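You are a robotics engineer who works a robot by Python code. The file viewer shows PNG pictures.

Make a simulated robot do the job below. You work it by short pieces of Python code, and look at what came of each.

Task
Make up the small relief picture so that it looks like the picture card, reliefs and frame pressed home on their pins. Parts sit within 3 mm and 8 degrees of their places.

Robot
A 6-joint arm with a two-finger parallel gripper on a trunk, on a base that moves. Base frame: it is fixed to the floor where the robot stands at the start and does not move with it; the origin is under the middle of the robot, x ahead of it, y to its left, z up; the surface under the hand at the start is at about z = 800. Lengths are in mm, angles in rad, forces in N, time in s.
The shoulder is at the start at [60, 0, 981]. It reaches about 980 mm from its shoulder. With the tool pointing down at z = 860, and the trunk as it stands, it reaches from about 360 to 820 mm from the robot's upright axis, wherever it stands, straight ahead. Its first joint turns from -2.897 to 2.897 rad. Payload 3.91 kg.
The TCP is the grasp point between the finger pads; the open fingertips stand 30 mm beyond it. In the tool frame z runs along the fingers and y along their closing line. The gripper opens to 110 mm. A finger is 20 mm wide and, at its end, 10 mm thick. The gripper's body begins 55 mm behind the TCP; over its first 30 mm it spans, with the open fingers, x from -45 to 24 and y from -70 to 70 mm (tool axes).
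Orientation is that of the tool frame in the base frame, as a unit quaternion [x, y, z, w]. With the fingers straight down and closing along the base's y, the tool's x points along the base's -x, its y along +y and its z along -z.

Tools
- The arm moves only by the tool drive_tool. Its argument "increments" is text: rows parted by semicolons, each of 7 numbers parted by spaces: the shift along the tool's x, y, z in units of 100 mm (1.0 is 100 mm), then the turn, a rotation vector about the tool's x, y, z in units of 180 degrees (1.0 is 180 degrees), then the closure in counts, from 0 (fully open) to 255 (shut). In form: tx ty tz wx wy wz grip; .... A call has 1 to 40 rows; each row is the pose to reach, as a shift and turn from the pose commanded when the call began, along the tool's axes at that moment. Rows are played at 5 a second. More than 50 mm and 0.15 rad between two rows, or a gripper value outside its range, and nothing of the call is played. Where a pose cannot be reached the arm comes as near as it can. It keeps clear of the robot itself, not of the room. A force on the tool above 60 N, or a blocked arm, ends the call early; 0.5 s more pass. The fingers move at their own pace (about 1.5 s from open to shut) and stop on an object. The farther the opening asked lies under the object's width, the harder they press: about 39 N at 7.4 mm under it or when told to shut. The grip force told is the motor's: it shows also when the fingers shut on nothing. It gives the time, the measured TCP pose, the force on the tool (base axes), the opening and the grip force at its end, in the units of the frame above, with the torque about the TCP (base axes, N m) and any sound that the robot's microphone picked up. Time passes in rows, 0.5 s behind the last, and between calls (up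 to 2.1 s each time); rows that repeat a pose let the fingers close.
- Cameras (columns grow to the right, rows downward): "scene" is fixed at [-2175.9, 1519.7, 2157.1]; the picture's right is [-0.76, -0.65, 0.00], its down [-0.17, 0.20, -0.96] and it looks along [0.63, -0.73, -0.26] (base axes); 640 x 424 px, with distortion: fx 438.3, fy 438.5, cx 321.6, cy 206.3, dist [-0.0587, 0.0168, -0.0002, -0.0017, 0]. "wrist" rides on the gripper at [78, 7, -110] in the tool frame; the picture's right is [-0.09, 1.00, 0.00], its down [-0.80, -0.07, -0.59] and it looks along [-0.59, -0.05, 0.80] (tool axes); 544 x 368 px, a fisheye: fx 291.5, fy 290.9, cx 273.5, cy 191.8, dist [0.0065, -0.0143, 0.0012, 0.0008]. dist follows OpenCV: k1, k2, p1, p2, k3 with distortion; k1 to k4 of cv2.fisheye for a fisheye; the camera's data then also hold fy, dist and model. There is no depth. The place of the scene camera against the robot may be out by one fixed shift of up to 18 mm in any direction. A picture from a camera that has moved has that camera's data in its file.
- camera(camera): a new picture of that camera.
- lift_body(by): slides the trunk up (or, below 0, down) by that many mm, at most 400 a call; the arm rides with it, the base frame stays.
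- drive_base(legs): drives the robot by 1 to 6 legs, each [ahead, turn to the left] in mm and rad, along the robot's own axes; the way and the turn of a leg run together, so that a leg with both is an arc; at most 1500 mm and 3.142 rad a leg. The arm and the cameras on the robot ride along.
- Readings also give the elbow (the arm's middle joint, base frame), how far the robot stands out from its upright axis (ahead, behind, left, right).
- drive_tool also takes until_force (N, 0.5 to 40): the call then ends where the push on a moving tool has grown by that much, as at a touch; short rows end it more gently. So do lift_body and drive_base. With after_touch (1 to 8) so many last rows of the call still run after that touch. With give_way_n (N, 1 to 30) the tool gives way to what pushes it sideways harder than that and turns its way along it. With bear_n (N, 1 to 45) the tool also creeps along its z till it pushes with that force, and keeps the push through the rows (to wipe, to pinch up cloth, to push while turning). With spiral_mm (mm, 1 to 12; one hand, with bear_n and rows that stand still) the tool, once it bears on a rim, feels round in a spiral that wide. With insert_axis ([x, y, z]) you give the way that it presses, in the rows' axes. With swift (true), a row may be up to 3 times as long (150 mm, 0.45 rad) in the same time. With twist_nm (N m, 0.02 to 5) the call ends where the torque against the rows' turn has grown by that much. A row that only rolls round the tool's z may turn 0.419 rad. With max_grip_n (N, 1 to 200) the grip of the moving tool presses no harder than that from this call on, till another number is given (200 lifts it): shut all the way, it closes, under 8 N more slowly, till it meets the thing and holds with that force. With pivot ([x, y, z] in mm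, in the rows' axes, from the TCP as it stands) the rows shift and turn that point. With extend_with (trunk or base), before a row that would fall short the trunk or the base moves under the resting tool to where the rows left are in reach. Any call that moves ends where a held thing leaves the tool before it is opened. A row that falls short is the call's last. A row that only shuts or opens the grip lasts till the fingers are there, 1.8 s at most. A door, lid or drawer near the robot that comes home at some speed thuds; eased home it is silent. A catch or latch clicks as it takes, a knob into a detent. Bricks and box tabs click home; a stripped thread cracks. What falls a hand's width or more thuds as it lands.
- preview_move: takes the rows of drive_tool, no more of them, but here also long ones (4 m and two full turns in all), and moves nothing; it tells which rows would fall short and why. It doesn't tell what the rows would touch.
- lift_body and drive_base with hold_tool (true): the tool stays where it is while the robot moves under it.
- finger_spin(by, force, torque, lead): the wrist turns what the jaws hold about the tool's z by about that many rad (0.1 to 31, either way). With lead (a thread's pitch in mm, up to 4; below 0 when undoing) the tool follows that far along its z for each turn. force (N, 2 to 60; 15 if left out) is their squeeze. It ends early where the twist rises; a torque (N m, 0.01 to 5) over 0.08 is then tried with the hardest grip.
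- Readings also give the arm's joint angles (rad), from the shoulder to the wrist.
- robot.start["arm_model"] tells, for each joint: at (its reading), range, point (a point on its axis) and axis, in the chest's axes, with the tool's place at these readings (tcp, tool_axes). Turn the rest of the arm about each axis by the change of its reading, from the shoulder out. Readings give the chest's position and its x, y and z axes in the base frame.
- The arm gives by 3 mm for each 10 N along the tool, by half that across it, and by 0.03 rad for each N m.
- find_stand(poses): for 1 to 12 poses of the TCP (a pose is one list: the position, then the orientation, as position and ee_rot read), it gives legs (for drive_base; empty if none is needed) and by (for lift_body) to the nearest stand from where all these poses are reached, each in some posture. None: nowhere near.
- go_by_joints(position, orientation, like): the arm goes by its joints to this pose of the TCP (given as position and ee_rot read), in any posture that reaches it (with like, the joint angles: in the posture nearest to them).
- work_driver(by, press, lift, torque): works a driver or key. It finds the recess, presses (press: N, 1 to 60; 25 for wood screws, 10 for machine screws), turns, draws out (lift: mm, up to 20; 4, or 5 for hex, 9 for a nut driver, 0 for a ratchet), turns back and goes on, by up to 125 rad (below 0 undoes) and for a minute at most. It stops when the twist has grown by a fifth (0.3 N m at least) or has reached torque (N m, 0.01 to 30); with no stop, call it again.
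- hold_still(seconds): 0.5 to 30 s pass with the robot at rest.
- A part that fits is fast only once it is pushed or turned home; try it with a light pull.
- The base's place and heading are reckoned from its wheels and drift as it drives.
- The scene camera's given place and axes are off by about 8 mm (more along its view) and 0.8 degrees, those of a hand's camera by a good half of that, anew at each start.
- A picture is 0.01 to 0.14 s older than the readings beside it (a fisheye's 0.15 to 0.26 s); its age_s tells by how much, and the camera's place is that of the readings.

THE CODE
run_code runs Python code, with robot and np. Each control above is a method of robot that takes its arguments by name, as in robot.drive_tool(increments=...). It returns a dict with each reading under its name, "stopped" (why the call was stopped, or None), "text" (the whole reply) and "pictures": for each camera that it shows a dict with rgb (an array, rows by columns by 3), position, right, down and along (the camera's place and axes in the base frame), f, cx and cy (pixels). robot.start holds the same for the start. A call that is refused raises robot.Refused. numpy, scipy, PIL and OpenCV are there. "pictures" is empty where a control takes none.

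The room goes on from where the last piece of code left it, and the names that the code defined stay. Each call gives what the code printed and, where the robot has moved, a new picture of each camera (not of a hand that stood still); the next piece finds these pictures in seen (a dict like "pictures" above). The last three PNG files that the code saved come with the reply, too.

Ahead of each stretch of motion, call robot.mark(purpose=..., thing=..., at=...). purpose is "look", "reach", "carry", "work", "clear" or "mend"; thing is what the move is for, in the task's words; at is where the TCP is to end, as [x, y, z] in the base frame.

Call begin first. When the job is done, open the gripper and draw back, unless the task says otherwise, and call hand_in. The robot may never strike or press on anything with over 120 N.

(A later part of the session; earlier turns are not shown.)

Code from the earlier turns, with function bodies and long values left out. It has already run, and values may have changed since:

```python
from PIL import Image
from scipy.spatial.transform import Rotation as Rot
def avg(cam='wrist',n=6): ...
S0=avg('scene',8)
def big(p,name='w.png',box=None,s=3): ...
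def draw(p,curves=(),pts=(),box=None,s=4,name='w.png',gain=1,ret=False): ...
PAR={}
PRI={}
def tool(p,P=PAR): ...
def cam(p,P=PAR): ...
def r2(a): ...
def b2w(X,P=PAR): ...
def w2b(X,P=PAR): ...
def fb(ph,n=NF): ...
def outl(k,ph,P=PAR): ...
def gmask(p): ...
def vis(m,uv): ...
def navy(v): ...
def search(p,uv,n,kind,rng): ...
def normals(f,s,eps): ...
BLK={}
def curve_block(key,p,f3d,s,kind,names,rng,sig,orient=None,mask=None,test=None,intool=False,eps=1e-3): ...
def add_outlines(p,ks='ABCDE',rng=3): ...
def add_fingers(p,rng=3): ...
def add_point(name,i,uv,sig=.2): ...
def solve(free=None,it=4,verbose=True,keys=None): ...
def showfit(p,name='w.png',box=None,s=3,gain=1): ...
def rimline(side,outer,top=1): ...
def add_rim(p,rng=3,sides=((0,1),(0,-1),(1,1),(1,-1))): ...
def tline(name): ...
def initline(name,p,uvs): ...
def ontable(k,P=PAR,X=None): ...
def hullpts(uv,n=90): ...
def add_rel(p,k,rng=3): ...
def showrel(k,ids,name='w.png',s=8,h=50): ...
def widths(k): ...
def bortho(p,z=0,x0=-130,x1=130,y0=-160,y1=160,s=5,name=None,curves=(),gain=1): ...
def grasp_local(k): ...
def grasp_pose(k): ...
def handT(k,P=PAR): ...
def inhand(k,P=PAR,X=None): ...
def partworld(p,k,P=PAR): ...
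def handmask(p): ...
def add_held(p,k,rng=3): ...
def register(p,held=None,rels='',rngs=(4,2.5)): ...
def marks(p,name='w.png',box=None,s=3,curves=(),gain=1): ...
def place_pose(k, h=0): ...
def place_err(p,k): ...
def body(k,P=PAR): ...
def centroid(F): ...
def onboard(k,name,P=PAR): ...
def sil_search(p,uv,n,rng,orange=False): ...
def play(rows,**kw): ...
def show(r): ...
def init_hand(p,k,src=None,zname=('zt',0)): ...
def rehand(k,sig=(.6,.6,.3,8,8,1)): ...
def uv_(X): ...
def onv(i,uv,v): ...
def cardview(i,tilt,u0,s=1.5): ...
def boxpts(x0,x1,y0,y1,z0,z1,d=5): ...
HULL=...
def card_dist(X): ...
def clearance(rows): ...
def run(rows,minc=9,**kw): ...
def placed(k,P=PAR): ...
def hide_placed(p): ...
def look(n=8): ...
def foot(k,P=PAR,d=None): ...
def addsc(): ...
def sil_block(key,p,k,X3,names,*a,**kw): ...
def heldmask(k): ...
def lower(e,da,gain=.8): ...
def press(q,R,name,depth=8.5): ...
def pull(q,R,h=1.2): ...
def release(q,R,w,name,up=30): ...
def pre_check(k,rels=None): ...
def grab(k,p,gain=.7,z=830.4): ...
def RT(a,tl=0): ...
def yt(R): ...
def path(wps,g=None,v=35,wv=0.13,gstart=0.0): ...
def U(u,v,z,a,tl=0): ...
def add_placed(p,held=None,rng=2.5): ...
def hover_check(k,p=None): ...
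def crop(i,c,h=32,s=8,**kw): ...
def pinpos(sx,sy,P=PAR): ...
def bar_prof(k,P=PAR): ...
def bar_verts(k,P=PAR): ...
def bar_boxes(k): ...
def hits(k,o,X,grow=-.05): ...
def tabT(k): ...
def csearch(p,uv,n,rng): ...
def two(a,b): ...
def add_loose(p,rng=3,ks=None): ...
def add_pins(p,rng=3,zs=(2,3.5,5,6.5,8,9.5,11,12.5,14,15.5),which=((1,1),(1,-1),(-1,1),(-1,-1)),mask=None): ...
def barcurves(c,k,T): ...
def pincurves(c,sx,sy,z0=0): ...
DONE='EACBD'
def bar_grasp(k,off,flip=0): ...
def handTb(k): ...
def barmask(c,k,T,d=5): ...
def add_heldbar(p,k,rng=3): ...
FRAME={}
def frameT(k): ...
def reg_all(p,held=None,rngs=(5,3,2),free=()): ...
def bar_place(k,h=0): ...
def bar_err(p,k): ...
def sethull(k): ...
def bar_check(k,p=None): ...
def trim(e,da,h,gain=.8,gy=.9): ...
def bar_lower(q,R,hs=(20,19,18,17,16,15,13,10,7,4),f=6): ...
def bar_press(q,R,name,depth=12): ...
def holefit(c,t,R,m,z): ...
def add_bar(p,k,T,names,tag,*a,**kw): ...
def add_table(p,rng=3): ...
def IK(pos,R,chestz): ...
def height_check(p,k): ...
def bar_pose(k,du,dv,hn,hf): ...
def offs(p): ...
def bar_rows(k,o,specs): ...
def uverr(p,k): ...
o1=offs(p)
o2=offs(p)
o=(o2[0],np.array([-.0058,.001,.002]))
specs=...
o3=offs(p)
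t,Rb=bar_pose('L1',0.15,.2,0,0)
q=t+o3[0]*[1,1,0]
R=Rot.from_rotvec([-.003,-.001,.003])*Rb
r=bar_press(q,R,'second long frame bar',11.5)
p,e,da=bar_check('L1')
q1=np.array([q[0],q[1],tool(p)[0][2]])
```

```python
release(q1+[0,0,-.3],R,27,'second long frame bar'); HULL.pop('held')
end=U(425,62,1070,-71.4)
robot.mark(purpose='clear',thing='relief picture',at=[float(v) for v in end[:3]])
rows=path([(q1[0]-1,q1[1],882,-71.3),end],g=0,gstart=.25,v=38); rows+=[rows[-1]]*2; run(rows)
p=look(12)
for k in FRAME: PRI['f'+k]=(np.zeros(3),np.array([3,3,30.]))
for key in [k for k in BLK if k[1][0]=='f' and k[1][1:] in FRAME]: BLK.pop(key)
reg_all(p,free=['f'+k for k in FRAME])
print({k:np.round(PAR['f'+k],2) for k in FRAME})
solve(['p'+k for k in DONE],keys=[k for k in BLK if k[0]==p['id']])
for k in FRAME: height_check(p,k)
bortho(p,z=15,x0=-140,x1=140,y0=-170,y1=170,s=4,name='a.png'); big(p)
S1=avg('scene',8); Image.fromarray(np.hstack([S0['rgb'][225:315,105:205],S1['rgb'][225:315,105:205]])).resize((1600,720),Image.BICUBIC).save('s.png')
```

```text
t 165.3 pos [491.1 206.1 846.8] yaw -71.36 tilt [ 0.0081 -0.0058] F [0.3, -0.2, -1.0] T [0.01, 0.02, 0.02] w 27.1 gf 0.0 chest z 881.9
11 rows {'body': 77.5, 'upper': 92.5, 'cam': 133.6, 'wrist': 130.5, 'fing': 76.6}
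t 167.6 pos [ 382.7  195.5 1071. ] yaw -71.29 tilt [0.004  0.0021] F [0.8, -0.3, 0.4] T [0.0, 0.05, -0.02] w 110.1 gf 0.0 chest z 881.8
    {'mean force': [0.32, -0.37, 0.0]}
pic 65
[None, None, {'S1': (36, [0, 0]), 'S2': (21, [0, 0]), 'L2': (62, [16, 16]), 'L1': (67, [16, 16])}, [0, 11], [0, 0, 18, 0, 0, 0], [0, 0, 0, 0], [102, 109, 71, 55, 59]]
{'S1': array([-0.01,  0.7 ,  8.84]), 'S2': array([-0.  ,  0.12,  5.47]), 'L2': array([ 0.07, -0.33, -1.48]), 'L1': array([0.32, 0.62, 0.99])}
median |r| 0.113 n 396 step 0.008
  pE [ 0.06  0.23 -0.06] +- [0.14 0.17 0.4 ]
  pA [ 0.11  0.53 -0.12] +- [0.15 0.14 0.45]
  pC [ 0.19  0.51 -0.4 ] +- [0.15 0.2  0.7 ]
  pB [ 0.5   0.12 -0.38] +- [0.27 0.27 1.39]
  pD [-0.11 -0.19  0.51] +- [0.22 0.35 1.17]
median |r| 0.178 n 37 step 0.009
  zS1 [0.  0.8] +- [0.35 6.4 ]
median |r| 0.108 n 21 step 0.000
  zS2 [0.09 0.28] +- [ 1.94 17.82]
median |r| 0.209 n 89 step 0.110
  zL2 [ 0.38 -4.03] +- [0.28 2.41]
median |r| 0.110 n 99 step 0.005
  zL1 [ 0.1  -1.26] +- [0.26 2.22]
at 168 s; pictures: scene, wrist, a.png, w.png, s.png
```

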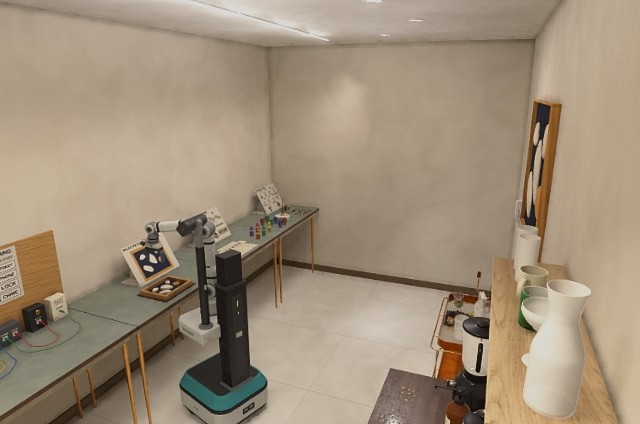

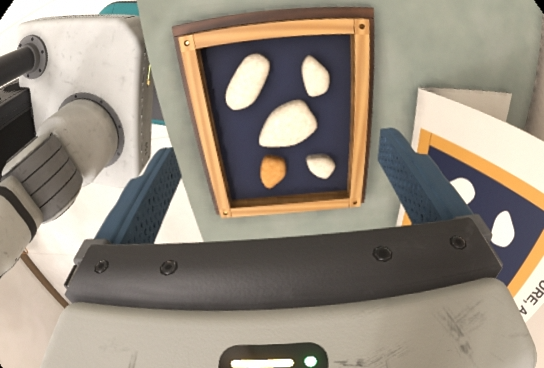

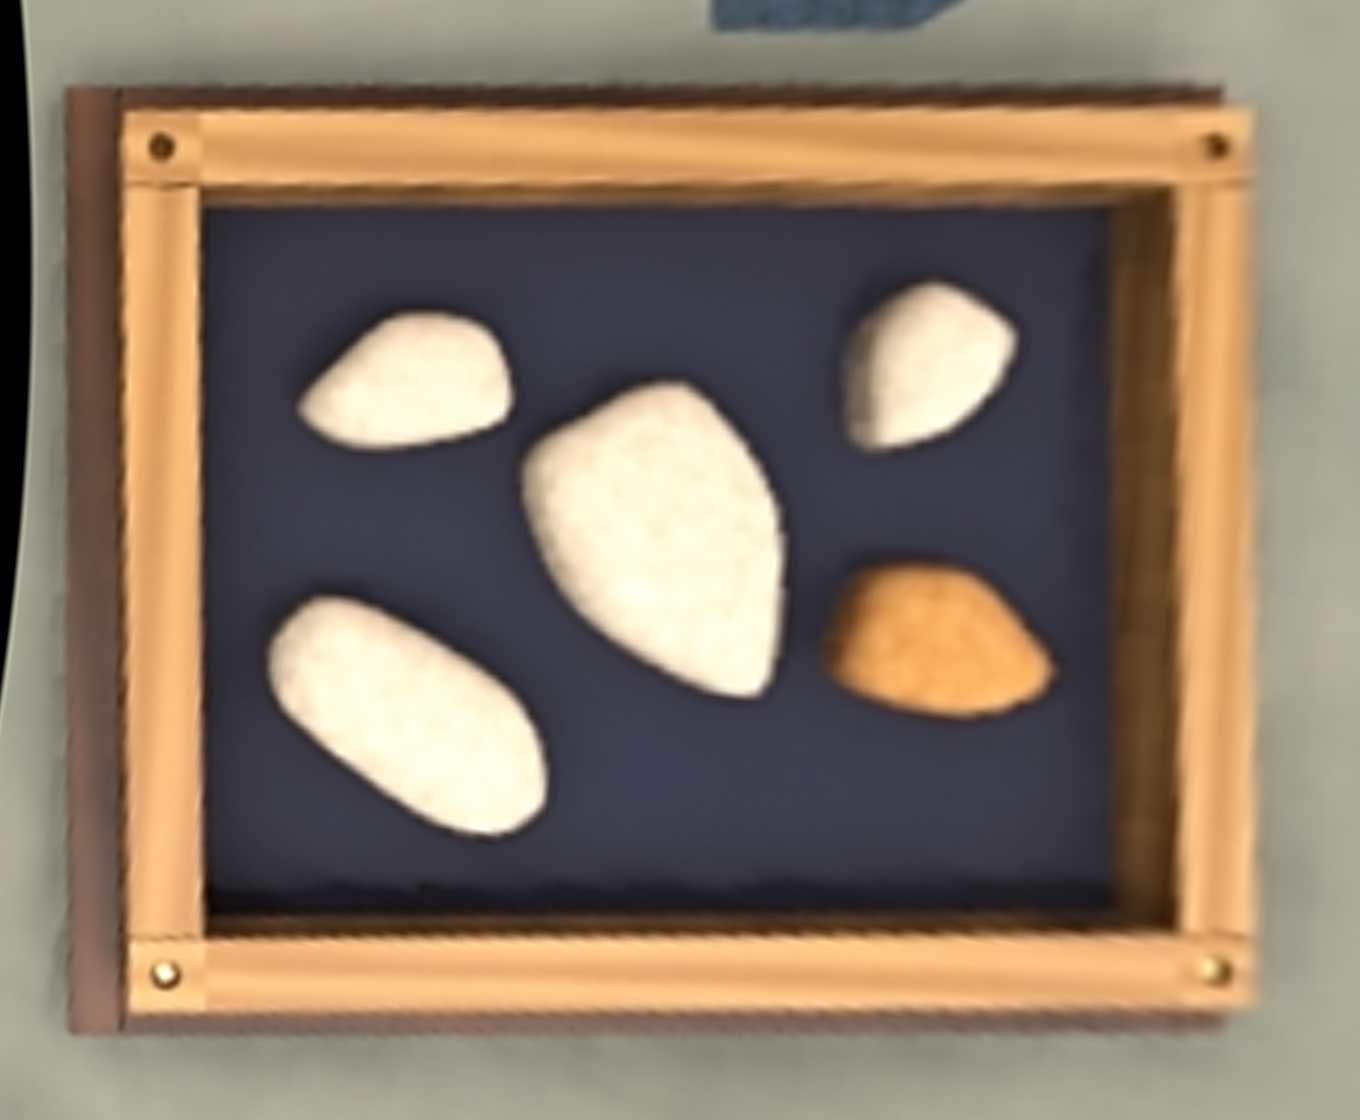

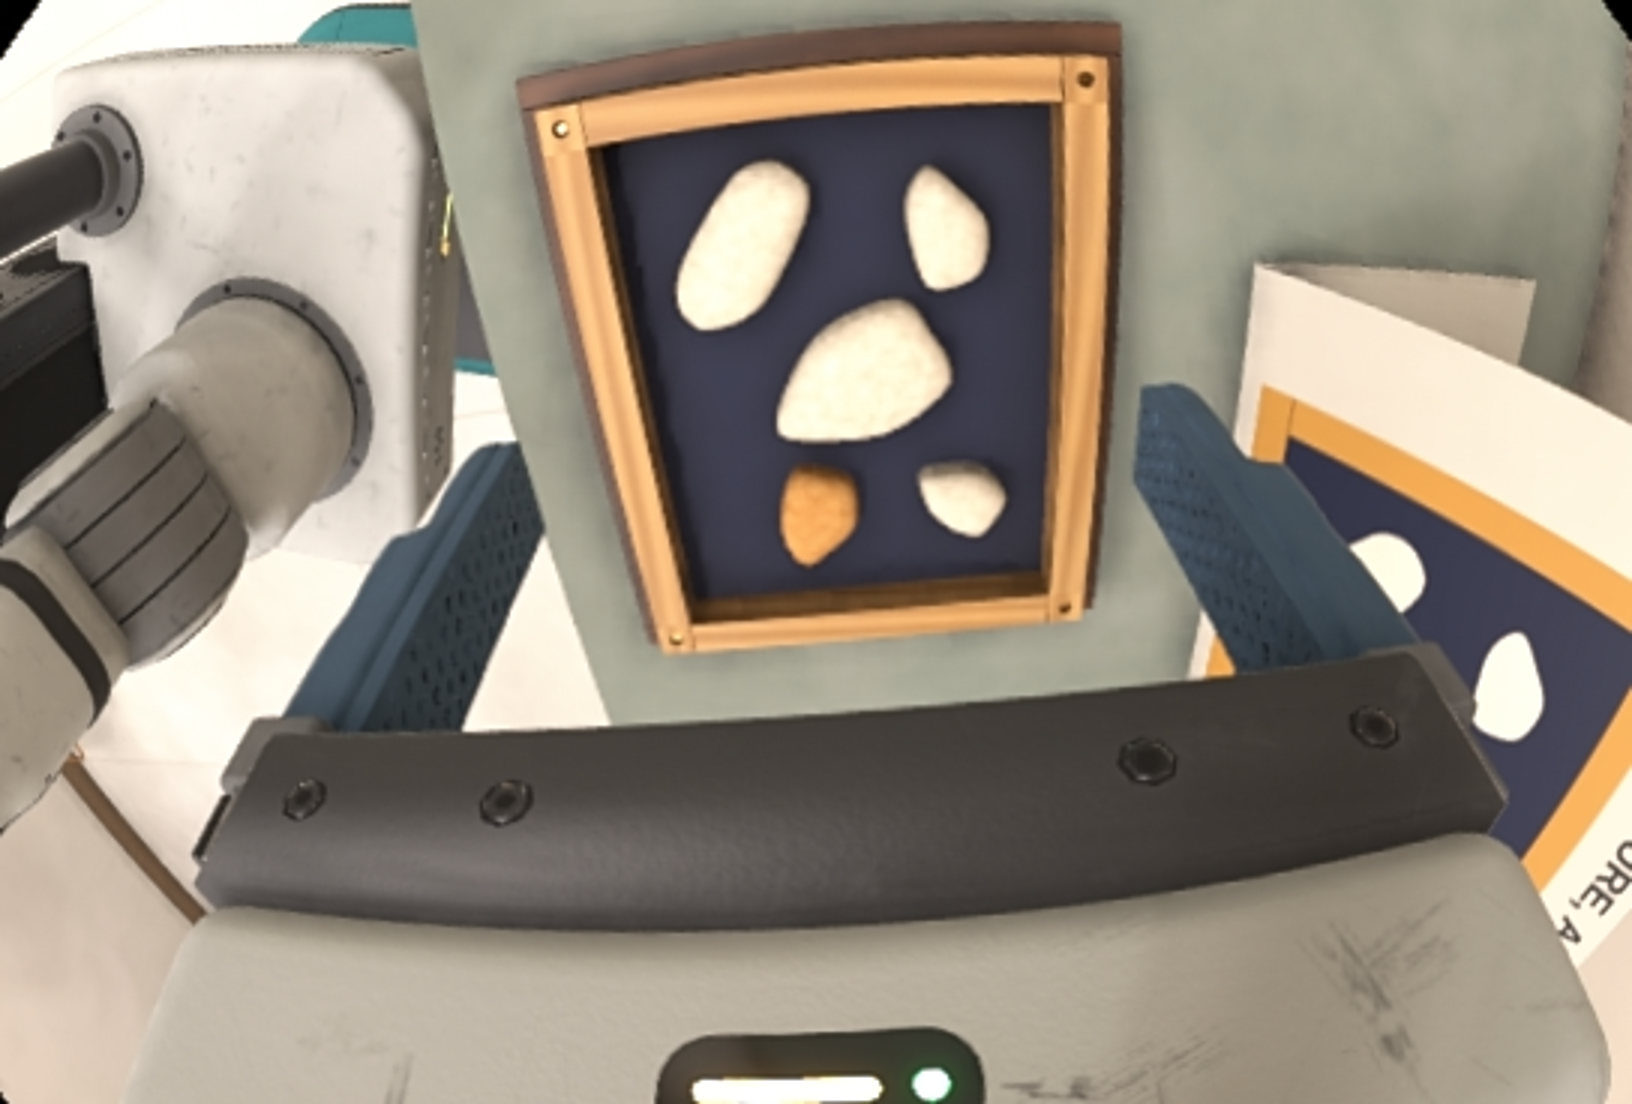

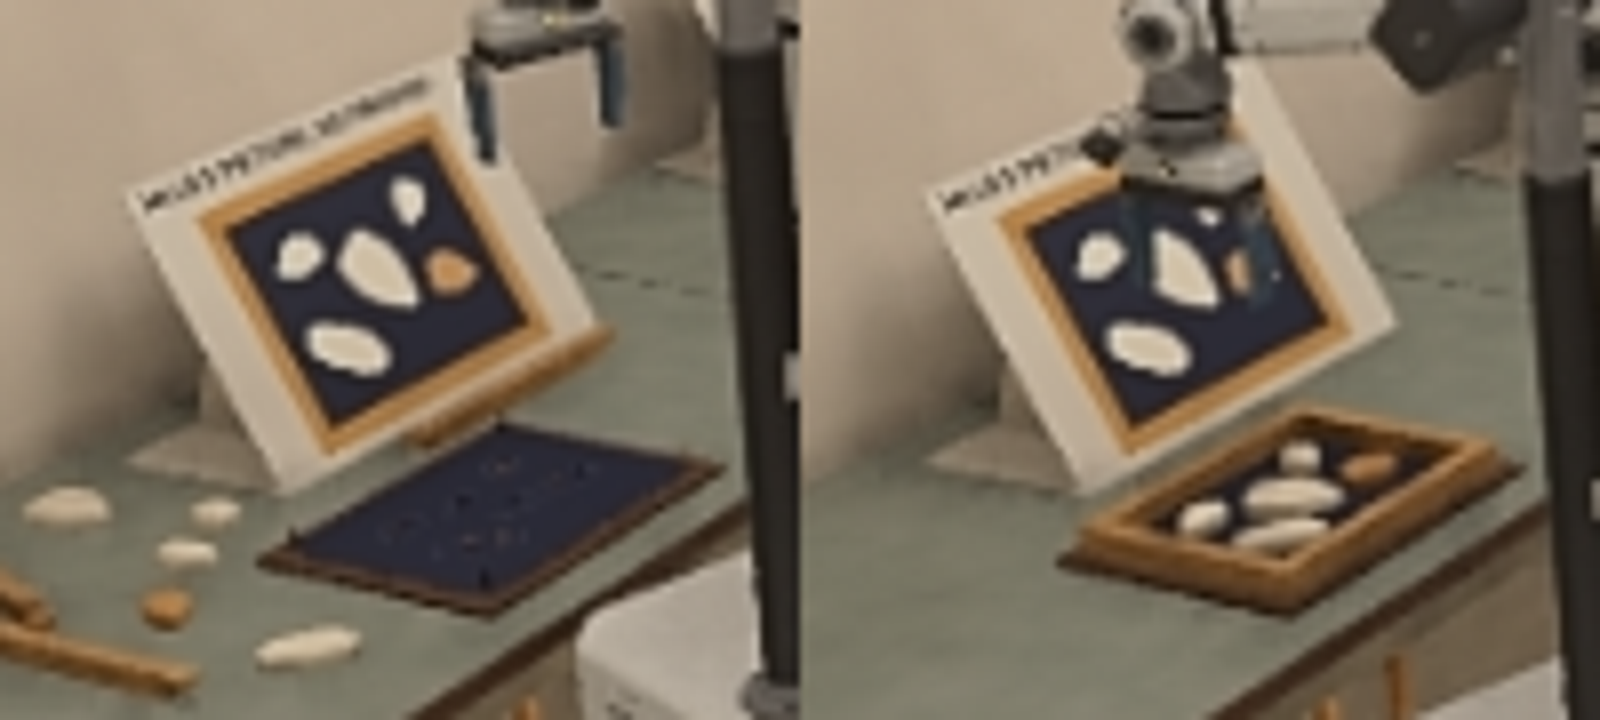

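Request:
hand_in()

```text
Handed in.
```

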